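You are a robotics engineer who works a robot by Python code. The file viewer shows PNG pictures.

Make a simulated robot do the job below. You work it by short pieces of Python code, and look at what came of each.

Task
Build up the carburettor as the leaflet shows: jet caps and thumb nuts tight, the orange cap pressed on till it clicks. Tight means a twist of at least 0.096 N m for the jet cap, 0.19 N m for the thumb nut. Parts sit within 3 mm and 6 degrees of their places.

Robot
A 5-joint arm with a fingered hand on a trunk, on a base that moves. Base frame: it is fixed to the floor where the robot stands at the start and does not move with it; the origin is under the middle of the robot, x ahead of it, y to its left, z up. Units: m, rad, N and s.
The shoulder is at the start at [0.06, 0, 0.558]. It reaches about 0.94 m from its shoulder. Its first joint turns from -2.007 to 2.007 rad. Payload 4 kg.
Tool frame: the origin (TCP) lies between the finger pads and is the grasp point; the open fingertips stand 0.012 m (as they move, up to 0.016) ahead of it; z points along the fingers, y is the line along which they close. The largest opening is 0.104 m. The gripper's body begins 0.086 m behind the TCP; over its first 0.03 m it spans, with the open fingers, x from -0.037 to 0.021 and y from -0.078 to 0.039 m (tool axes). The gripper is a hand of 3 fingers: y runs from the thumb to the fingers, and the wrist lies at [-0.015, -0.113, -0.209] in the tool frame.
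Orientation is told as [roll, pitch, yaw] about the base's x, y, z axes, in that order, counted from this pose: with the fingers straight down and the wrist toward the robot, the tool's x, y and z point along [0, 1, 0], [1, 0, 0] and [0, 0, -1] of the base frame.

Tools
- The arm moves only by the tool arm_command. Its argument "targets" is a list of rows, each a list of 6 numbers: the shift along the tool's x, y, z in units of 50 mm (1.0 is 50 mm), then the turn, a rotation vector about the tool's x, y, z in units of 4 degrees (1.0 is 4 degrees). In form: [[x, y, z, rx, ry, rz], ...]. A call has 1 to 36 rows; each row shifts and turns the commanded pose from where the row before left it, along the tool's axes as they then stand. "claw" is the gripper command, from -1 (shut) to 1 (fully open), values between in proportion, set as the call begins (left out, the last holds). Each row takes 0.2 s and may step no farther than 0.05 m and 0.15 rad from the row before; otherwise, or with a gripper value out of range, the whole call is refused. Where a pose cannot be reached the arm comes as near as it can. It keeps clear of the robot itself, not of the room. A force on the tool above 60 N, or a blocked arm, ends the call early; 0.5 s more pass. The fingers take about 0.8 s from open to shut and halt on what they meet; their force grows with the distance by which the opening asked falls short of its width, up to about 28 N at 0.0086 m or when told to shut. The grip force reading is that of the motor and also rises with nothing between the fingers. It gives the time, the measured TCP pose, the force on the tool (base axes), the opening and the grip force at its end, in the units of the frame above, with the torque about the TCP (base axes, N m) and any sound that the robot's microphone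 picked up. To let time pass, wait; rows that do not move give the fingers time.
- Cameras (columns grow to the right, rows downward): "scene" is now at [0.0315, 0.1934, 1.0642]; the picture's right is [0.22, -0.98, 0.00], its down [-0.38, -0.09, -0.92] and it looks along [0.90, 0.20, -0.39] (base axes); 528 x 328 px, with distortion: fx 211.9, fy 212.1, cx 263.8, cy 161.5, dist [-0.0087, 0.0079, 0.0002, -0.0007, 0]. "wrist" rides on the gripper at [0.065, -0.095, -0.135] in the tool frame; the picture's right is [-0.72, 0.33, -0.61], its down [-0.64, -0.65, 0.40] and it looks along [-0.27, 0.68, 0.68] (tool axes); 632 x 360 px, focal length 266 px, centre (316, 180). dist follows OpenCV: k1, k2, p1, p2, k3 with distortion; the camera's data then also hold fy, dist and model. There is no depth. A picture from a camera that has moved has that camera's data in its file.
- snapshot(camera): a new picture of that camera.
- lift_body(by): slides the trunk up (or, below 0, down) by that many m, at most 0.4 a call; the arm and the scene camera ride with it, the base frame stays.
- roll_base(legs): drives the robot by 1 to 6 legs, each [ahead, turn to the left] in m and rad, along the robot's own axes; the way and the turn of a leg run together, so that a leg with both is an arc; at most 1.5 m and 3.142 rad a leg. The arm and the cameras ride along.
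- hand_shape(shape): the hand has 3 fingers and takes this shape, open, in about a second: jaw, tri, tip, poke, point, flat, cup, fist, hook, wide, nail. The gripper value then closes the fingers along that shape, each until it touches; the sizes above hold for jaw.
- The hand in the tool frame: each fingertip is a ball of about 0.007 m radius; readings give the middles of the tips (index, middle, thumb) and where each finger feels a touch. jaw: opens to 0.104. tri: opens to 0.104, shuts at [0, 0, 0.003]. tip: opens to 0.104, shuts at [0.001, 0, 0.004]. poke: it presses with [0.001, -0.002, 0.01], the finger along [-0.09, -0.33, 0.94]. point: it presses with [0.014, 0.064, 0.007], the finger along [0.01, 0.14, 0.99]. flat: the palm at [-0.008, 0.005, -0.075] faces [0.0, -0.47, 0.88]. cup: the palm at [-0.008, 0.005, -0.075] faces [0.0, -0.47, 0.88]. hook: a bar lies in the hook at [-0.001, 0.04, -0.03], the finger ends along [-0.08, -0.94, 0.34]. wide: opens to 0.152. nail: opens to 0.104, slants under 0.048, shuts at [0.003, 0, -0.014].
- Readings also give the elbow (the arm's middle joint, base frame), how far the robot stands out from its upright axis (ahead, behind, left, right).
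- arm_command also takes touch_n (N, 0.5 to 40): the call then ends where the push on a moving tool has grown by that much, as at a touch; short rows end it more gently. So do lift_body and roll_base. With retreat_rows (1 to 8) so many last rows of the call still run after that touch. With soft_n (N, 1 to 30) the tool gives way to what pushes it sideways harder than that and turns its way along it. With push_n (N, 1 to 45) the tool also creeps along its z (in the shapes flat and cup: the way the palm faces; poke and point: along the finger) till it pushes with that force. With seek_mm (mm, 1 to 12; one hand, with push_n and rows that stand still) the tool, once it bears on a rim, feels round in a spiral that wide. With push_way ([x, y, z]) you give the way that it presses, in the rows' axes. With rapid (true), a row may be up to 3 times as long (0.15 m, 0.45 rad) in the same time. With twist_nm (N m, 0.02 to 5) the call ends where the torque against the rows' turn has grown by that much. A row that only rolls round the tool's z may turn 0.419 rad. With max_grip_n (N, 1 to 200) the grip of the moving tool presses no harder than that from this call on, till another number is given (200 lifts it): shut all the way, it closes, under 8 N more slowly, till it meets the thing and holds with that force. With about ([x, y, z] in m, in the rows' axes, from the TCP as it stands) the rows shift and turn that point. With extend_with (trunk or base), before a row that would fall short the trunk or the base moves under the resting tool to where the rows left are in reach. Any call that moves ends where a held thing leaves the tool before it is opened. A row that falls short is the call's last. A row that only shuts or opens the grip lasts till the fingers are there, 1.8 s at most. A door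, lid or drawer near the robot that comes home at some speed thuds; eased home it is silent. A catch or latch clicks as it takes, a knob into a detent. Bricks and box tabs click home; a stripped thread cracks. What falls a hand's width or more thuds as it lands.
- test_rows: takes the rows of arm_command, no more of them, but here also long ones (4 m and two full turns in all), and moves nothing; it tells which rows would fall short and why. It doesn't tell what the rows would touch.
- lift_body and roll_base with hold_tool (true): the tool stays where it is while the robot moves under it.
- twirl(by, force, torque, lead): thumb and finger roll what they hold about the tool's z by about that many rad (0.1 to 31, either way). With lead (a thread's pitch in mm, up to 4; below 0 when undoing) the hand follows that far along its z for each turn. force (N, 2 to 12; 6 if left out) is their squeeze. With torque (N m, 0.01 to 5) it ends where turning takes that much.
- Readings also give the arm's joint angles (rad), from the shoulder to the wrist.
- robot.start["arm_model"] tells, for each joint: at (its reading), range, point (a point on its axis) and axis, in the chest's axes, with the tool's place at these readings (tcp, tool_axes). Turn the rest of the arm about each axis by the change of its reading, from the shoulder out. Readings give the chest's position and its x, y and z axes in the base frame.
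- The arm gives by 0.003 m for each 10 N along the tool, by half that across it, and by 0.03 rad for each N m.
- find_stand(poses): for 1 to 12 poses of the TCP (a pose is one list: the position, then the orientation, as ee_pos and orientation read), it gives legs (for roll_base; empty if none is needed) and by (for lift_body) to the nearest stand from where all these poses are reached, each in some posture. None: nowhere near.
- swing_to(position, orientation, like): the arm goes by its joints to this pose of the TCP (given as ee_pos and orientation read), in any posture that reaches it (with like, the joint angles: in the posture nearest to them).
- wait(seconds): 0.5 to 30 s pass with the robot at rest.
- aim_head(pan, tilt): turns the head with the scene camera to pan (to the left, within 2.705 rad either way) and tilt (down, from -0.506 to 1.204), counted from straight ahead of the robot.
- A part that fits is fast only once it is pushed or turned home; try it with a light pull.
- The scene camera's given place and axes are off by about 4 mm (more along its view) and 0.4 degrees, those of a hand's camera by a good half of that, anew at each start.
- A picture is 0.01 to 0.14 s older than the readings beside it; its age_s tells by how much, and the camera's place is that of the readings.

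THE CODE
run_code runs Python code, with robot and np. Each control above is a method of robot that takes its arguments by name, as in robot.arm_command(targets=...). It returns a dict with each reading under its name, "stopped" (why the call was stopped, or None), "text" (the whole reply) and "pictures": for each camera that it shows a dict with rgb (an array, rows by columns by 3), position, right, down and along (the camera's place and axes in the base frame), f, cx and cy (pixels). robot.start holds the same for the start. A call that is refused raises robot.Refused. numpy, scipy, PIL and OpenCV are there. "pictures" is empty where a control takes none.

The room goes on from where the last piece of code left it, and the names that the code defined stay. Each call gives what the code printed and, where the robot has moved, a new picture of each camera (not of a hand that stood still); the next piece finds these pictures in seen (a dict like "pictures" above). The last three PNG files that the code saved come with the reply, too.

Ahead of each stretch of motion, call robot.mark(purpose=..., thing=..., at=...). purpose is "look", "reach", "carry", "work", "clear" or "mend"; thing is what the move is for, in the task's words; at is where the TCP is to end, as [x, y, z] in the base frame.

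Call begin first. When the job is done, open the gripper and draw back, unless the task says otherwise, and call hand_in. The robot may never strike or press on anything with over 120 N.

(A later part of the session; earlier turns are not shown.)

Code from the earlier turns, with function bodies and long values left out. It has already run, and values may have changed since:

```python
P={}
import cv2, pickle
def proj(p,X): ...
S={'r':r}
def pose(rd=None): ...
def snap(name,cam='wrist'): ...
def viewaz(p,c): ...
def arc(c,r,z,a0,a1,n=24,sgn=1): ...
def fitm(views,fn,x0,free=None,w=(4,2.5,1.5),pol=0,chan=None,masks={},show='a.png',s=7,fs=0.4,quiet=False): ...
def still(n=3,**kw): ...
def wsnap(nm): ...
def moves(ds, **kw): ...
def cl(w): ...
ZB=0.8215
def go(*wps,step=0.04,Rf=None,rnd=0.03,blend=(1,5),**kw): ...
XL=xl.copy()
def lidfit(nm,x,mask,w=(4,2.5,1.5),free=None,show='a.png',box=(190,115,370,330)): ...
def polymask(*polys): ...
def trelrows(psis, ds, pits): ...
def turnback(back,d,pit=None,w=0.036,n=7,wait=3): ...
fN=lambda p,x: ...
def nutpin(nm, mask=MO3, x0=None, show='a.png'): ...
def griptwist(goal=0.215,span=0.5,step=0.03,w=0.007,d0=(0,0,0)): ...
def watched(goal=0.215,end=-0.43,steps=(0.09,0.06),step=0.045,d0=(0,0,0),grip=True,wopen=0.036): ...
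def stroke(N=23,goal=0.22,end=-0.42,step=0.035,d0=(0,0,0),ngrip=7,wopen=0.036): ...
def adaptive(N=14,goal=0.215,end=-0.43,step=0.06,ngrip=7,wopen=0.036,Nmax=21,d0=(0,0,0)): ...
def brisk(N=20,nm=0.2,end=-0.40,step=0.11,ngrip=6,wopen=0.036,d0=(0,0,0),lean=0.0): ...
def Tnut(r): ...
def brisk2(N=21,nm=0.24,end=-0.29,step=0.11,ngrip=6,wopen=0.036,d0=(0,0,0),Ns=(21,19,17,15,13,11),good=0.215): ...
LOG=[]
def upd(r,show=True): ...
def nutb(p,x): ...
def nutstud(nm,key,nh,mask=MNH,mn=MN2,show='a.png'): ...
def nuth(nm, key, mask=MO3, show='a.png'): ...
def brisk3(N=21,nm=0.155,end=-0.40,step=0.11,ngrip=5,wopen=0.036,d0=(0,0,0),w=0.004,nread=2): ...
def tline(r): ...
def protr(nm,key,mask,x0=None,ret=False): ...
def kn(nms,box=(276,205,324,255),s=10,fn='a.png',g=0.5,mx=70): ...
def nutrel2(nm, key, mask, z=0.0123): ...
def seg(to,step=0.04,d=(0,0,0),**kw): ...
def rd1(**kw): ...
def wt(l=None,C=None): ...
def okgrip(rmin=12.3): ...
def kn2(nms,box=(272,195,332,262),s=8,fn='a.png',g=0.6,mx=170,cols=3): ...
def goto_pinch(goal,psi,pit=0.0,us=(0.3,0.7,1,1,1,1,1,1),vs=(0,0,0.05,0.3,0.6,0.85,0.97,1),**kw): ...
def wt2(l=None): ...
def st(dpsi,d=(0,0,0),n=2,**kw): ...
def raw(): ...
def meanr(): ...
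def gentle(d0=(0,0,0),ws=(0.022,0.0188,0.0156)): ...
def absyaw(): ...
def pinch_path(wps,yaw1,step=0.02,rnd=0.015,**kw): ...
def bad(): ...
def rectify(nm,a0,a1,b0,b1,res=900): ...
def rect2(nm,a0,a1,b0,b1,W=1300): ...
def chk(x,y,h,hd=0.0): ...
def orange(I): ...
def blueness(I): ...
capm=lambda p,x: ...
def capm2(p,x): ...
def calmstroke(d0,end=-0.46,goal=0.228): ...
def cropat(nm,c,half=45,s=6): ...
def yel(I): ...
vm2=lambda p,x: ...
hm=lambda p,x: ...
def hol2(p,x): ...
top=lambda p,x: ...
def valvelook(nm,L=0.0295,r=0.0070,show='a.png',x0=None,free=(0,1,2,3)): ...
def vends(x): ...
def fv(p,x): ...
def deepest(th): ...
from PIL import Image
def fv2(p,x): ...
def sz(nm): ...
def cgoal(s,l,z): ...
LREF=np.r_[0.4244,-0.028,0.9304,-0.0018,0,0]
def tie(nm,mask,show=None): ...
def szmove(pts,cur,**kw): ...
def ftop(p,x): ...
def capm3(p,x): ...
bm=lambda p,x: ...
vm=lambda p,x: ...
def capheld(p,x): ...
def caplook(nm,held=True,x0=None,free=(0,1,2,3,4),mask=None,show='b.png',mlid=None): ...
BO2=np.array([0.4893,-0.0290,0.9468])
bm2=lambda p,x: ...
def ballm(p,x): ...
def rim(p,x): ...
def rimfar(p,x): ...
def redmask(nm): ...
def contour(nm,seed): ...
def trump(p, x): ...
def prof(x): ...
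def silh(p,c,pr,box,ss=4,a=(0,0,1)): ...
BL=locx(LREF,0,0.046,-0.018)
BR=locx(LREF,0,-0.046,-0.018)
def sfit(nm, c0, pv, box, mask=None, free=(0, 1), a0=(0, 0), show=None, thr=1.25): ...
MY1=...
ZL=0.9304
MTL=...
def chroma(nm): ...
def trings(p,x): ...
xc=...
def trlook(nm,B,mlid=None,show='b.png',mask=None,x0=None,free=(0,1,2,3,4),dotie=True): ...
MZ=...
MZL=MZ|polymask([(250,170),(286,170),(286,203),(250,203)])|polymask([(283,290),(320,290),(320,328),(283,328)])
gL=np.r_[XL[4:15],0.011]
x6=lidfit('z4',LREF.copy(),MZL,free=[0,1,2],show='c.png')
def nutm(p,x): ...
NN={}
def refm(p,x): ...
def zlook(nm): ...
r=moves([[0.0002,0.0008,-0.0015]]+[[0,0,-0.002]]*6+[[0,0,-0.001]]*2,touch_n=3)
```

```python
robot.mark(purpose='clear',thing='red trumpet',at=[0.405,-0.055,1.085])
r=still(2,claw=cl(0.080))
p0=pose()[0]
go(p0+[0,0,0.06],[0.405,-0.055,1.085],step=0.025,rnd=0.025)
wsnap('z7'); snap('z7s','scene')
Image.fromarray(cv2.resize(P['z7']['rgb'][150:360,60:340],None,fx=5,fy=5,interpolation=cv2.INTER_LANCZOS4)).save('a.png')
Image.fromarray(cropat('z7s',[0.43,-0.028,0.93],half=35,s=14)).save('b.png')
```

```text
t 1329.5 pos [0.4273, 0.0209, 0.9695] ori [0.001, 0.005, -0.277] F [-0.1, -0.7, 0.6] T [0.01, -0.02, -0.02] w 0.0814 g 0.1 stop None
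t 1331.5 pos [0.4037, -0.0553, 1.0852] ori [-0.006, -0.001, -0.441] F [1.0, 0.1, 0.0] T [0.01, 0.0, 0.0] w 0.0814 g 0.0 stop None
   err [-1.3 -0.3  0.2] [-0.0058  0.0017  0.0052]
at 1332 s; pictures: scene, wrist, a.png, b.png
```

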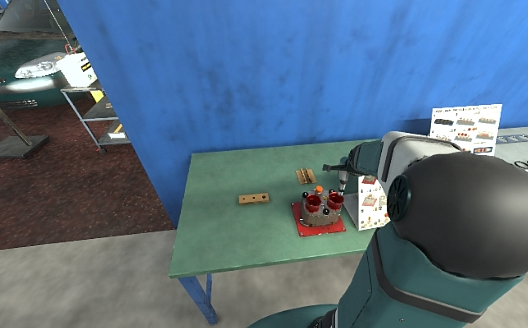

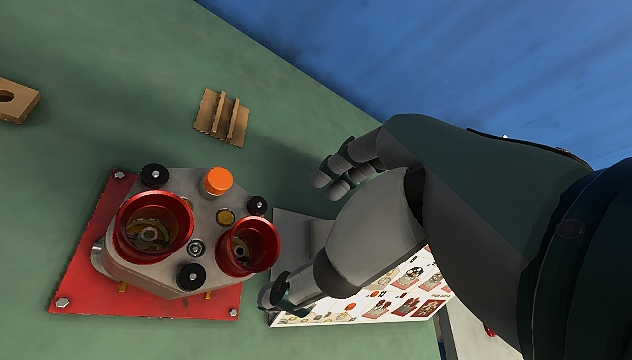

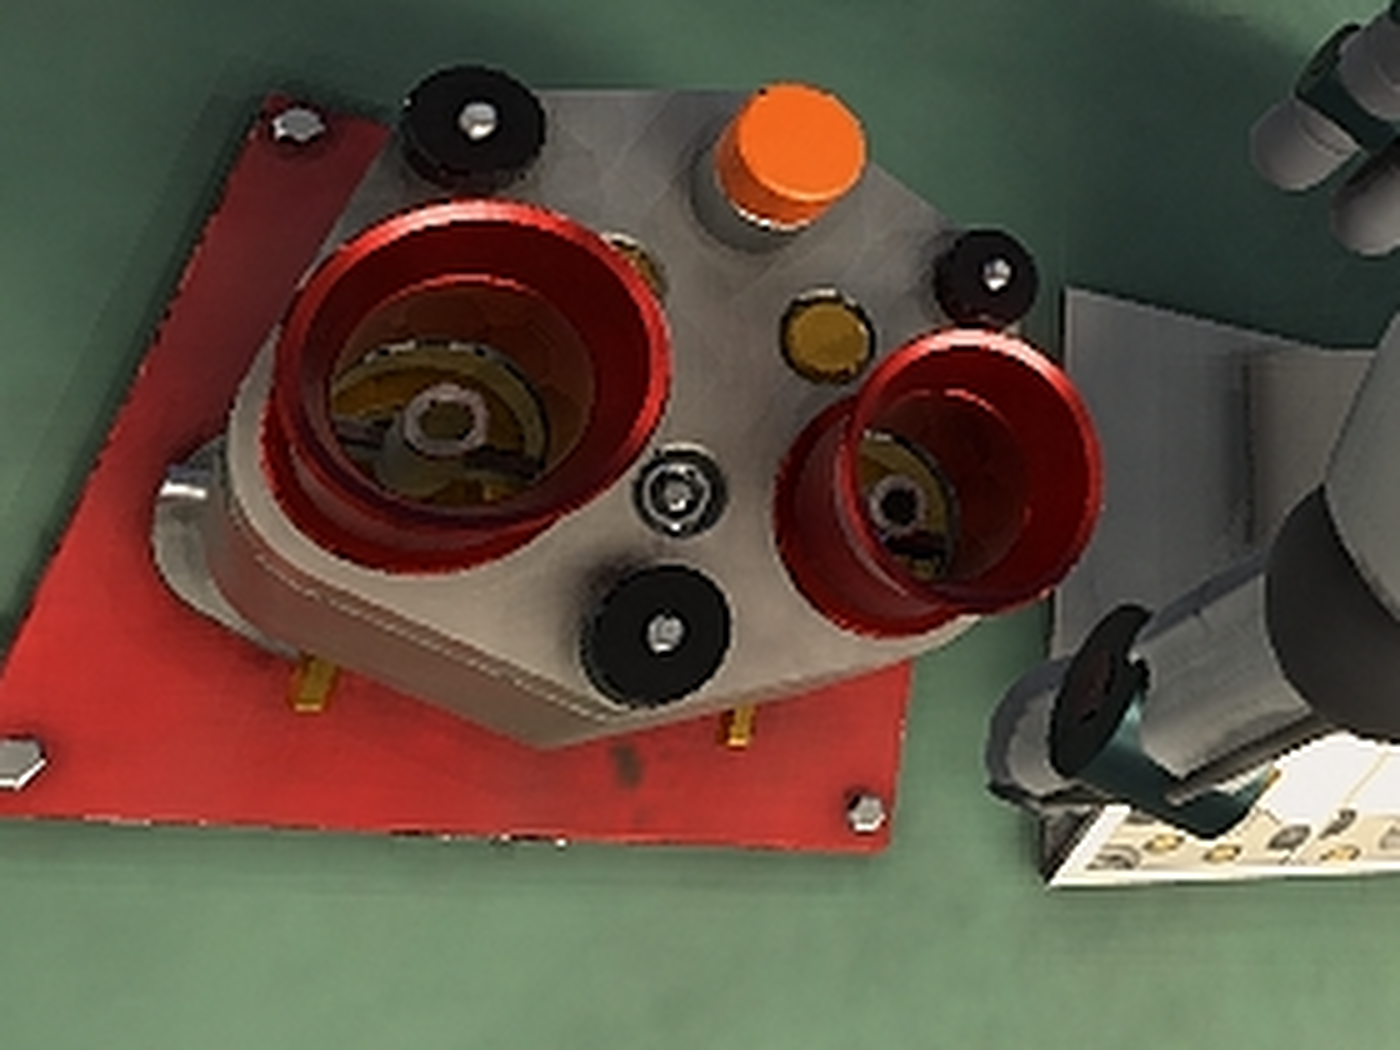

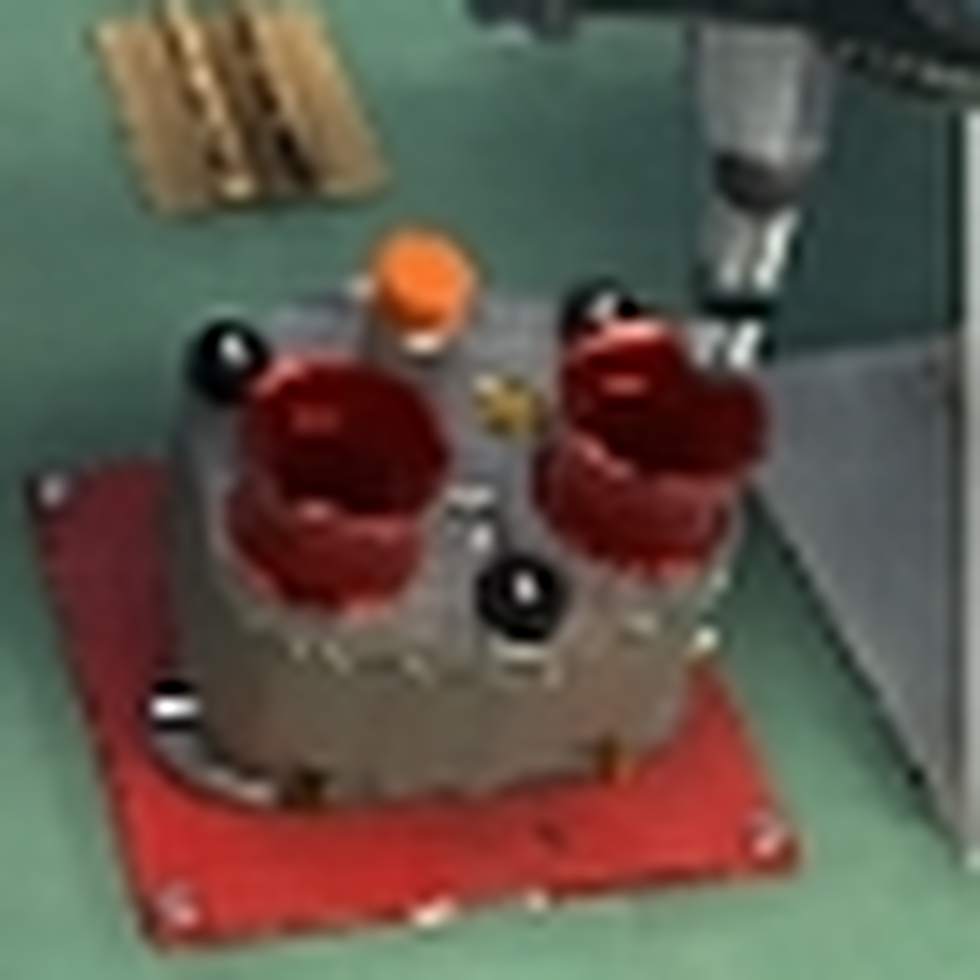

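```python
MZ7=MY1|polymask([(110,222),(120,197),(155,187),(196,205),(196,245),(165,268),(120,262)])|polymask([(212,245),(222,222),(255,212),(284,230),(280,265),(240,281),(215,268)])|polymask([(196,175),(212,163),(236,170),(232,195),(205,202)])|polymask([(137,162),(170,162),(170,190),(137,190)])|polymask([(174,260),(208,260),(208,294),(174,294)])|polymask([(244,193),(270,193),(270,217),(244,217)])
a=(lidfit('z7',LREF.copy(),MZ7,free=[0,1,2],show=None)-LREF)[:3]; print(a*1000)
def nuts3(p,x): return sum([nutm(p,NN[k]+np.r_[x[:3],0]) for k in NN],[])
b=fitm(['z7'],nuts3,[0,0,0],w=(3,2,1.2),show=None); 
P['z7']['position']=P['z7']['position']-(a-np.array([0.39,-0.35,-1.08])/1000+b)/2
def trall(p,x):
    o=trings(p,x); c=np.array(x[:3]); return o+[arc(c[:2]+np.array(x[3:5])/0.05*0.052,x[5],c[2]+0.052,viewaz(p,c[:2])[0]+70,viewaz(p,c[:2])[0]+185,30)]
for B,nm,fn in ((BL,'left','a.png'),(BR,'right','b.png')):
    x=fitm([chroma('z7')],trall,np.r_[B,ZL-0.010,0,0,xc[5:]],free=[0,1,2,3,4],w=(3,2,1.2),show=fn,s=9)
    print(nm,((x[:3]-np.r_[B,ZL])*1000).round(1),np.degrees(x[3:5]/0.05).round(1))
x=fitm(['z7'],capheld,np.r_[BO2+[0,0,0.0155],0,0,0.0137,0.015],free=[0,1,3,4],w=(2,1.5,1.2),show=None); print('cap',((x[:3]-BO2)*1000).round(1),np.degrees(x[3:5]/0.1))
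x=fitm(['z7','y7','y0','y6'],capheld,np.r_[BO2+[0,0,0.0155],0,0,0.0137,0.015],free=[0,1,2],w=(2,1.5,1.2),show=None); print('cap',((x[:3]-BO2)*1000).round(1))
def topview(nm):
    p=P[nm]; xs=np.arange(1.0,0.25,-0.0015); ys=np.arange(0.6,-0.75,-0.0015); X,Y=np.meshgrid(xs,ys,indexing='ij'); uv=proj(p,np.c_[X.ravel(),Y.ravel(),np.full(X.size,ZB+0.005)]).astype(np.float32)
    return cv2.remap(p['rgb'],uv[:,0].reshape(X.shape),uv[:,1].reshape(X.shape),cv2.INTER_CUBIC)
Image.fromarray(np.vstack([topview('s1'),topview('z7s')])).save('c.png')
print([ (l['time'],l['heard']) for l in LOG if 'heard' in l], S['r'].get('stops so far'))
```

```text
fit [425.1 -28.5 929.7  -1.8   0.    0. ] med 0.18 n 95
yaw,roll,pitch [-1.03  0.    0.  ]
[ 0.6715 -0.4765 -0.7433]
fit [0.4 0.1 0.2] med 0.2 n 96
fit [426.6  16.6 918.3  -0.1   1.2  29.   26.9  28.7  20.5] med 0.39 n 132
left [  1.4  -1.4 -12.1] [-0.1  1.4]
fit [423.4 -76.  919.9   0.9   1.1  29.   26.9  28.7  20.5] med 0.2 n 131
right [ -0.2  -2.  -10.5] [1.1 1.3]
fit [490.6 -30.  962.3   7.   -6.9  13.7  15. ] med 0.25 n 56
cap [ 1.3 -1.  15.5] [ 3.9904 -3.9605]
fit [490.2 -29.3 963.1   0.    0.   13.7  15. ] med 0.37 n 192
cap [ 0.9 -0.3 16.3]
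[(1293.1, 'snap')] 3, the hardest at 85 N
at 1332 s; pictures: a.png, b.png, c.png
```

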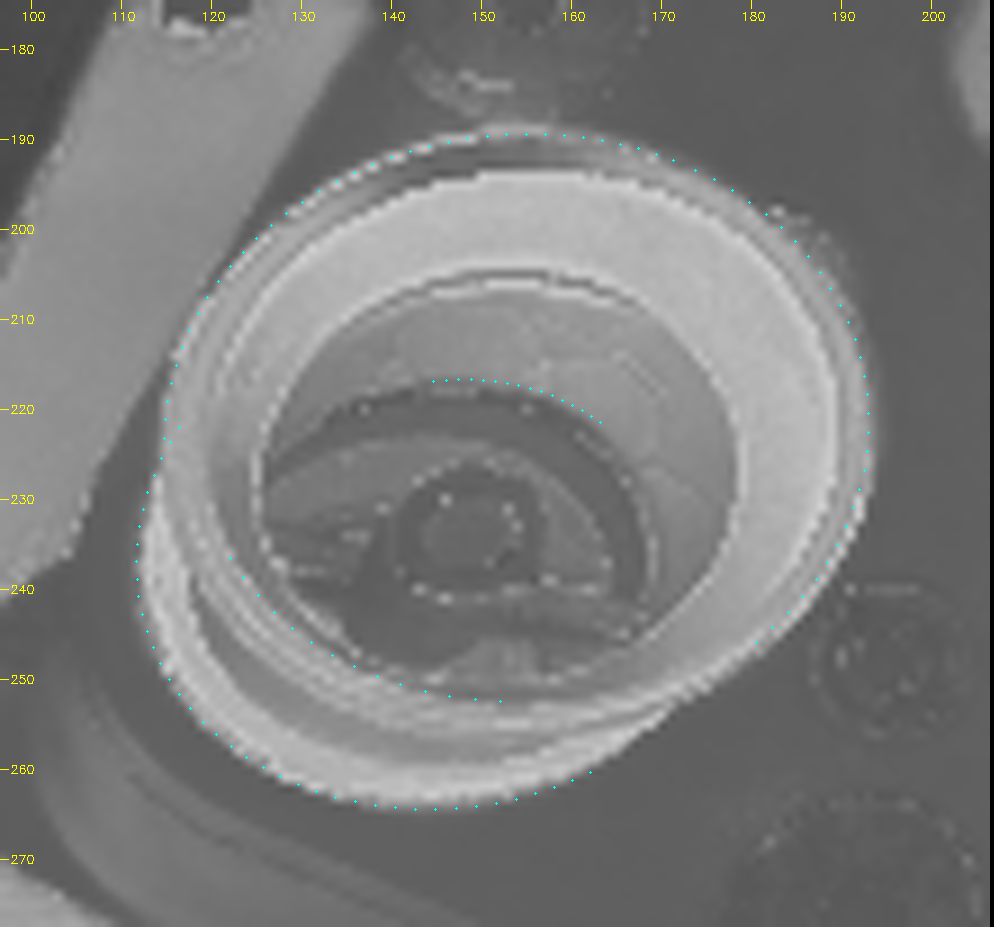

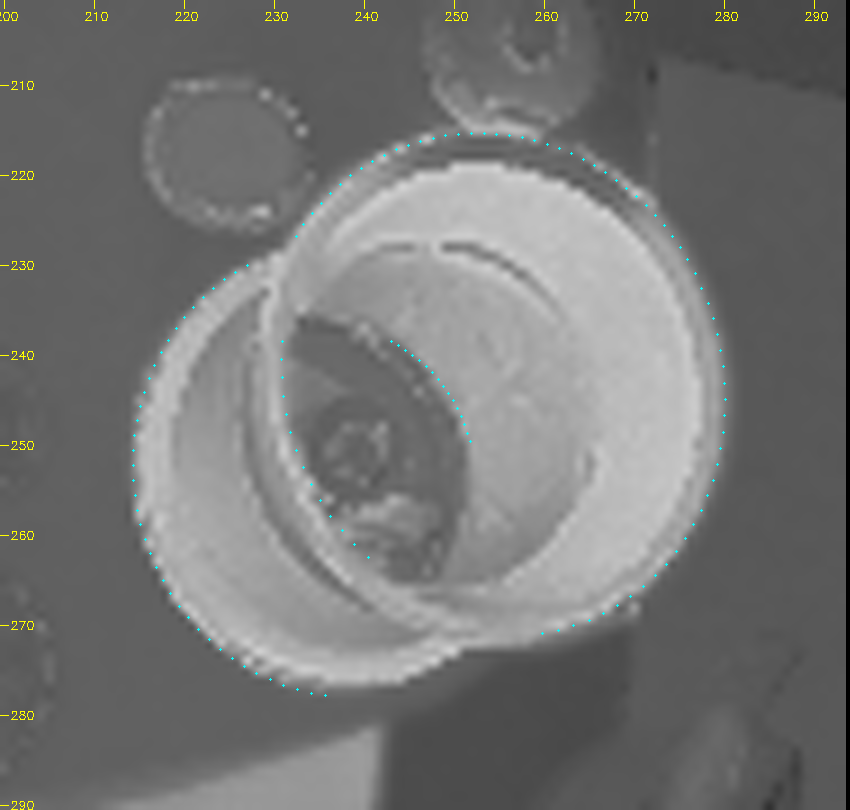

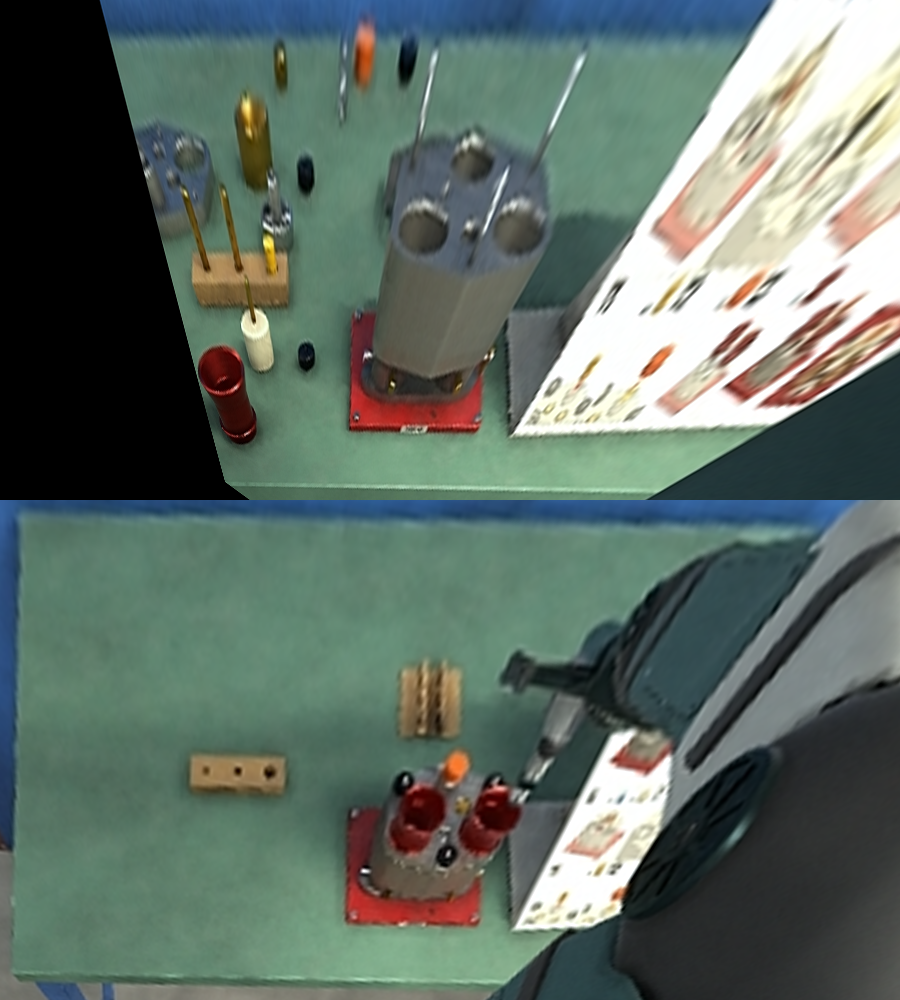

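Request:
hand_in()

```text
Handed in.
```

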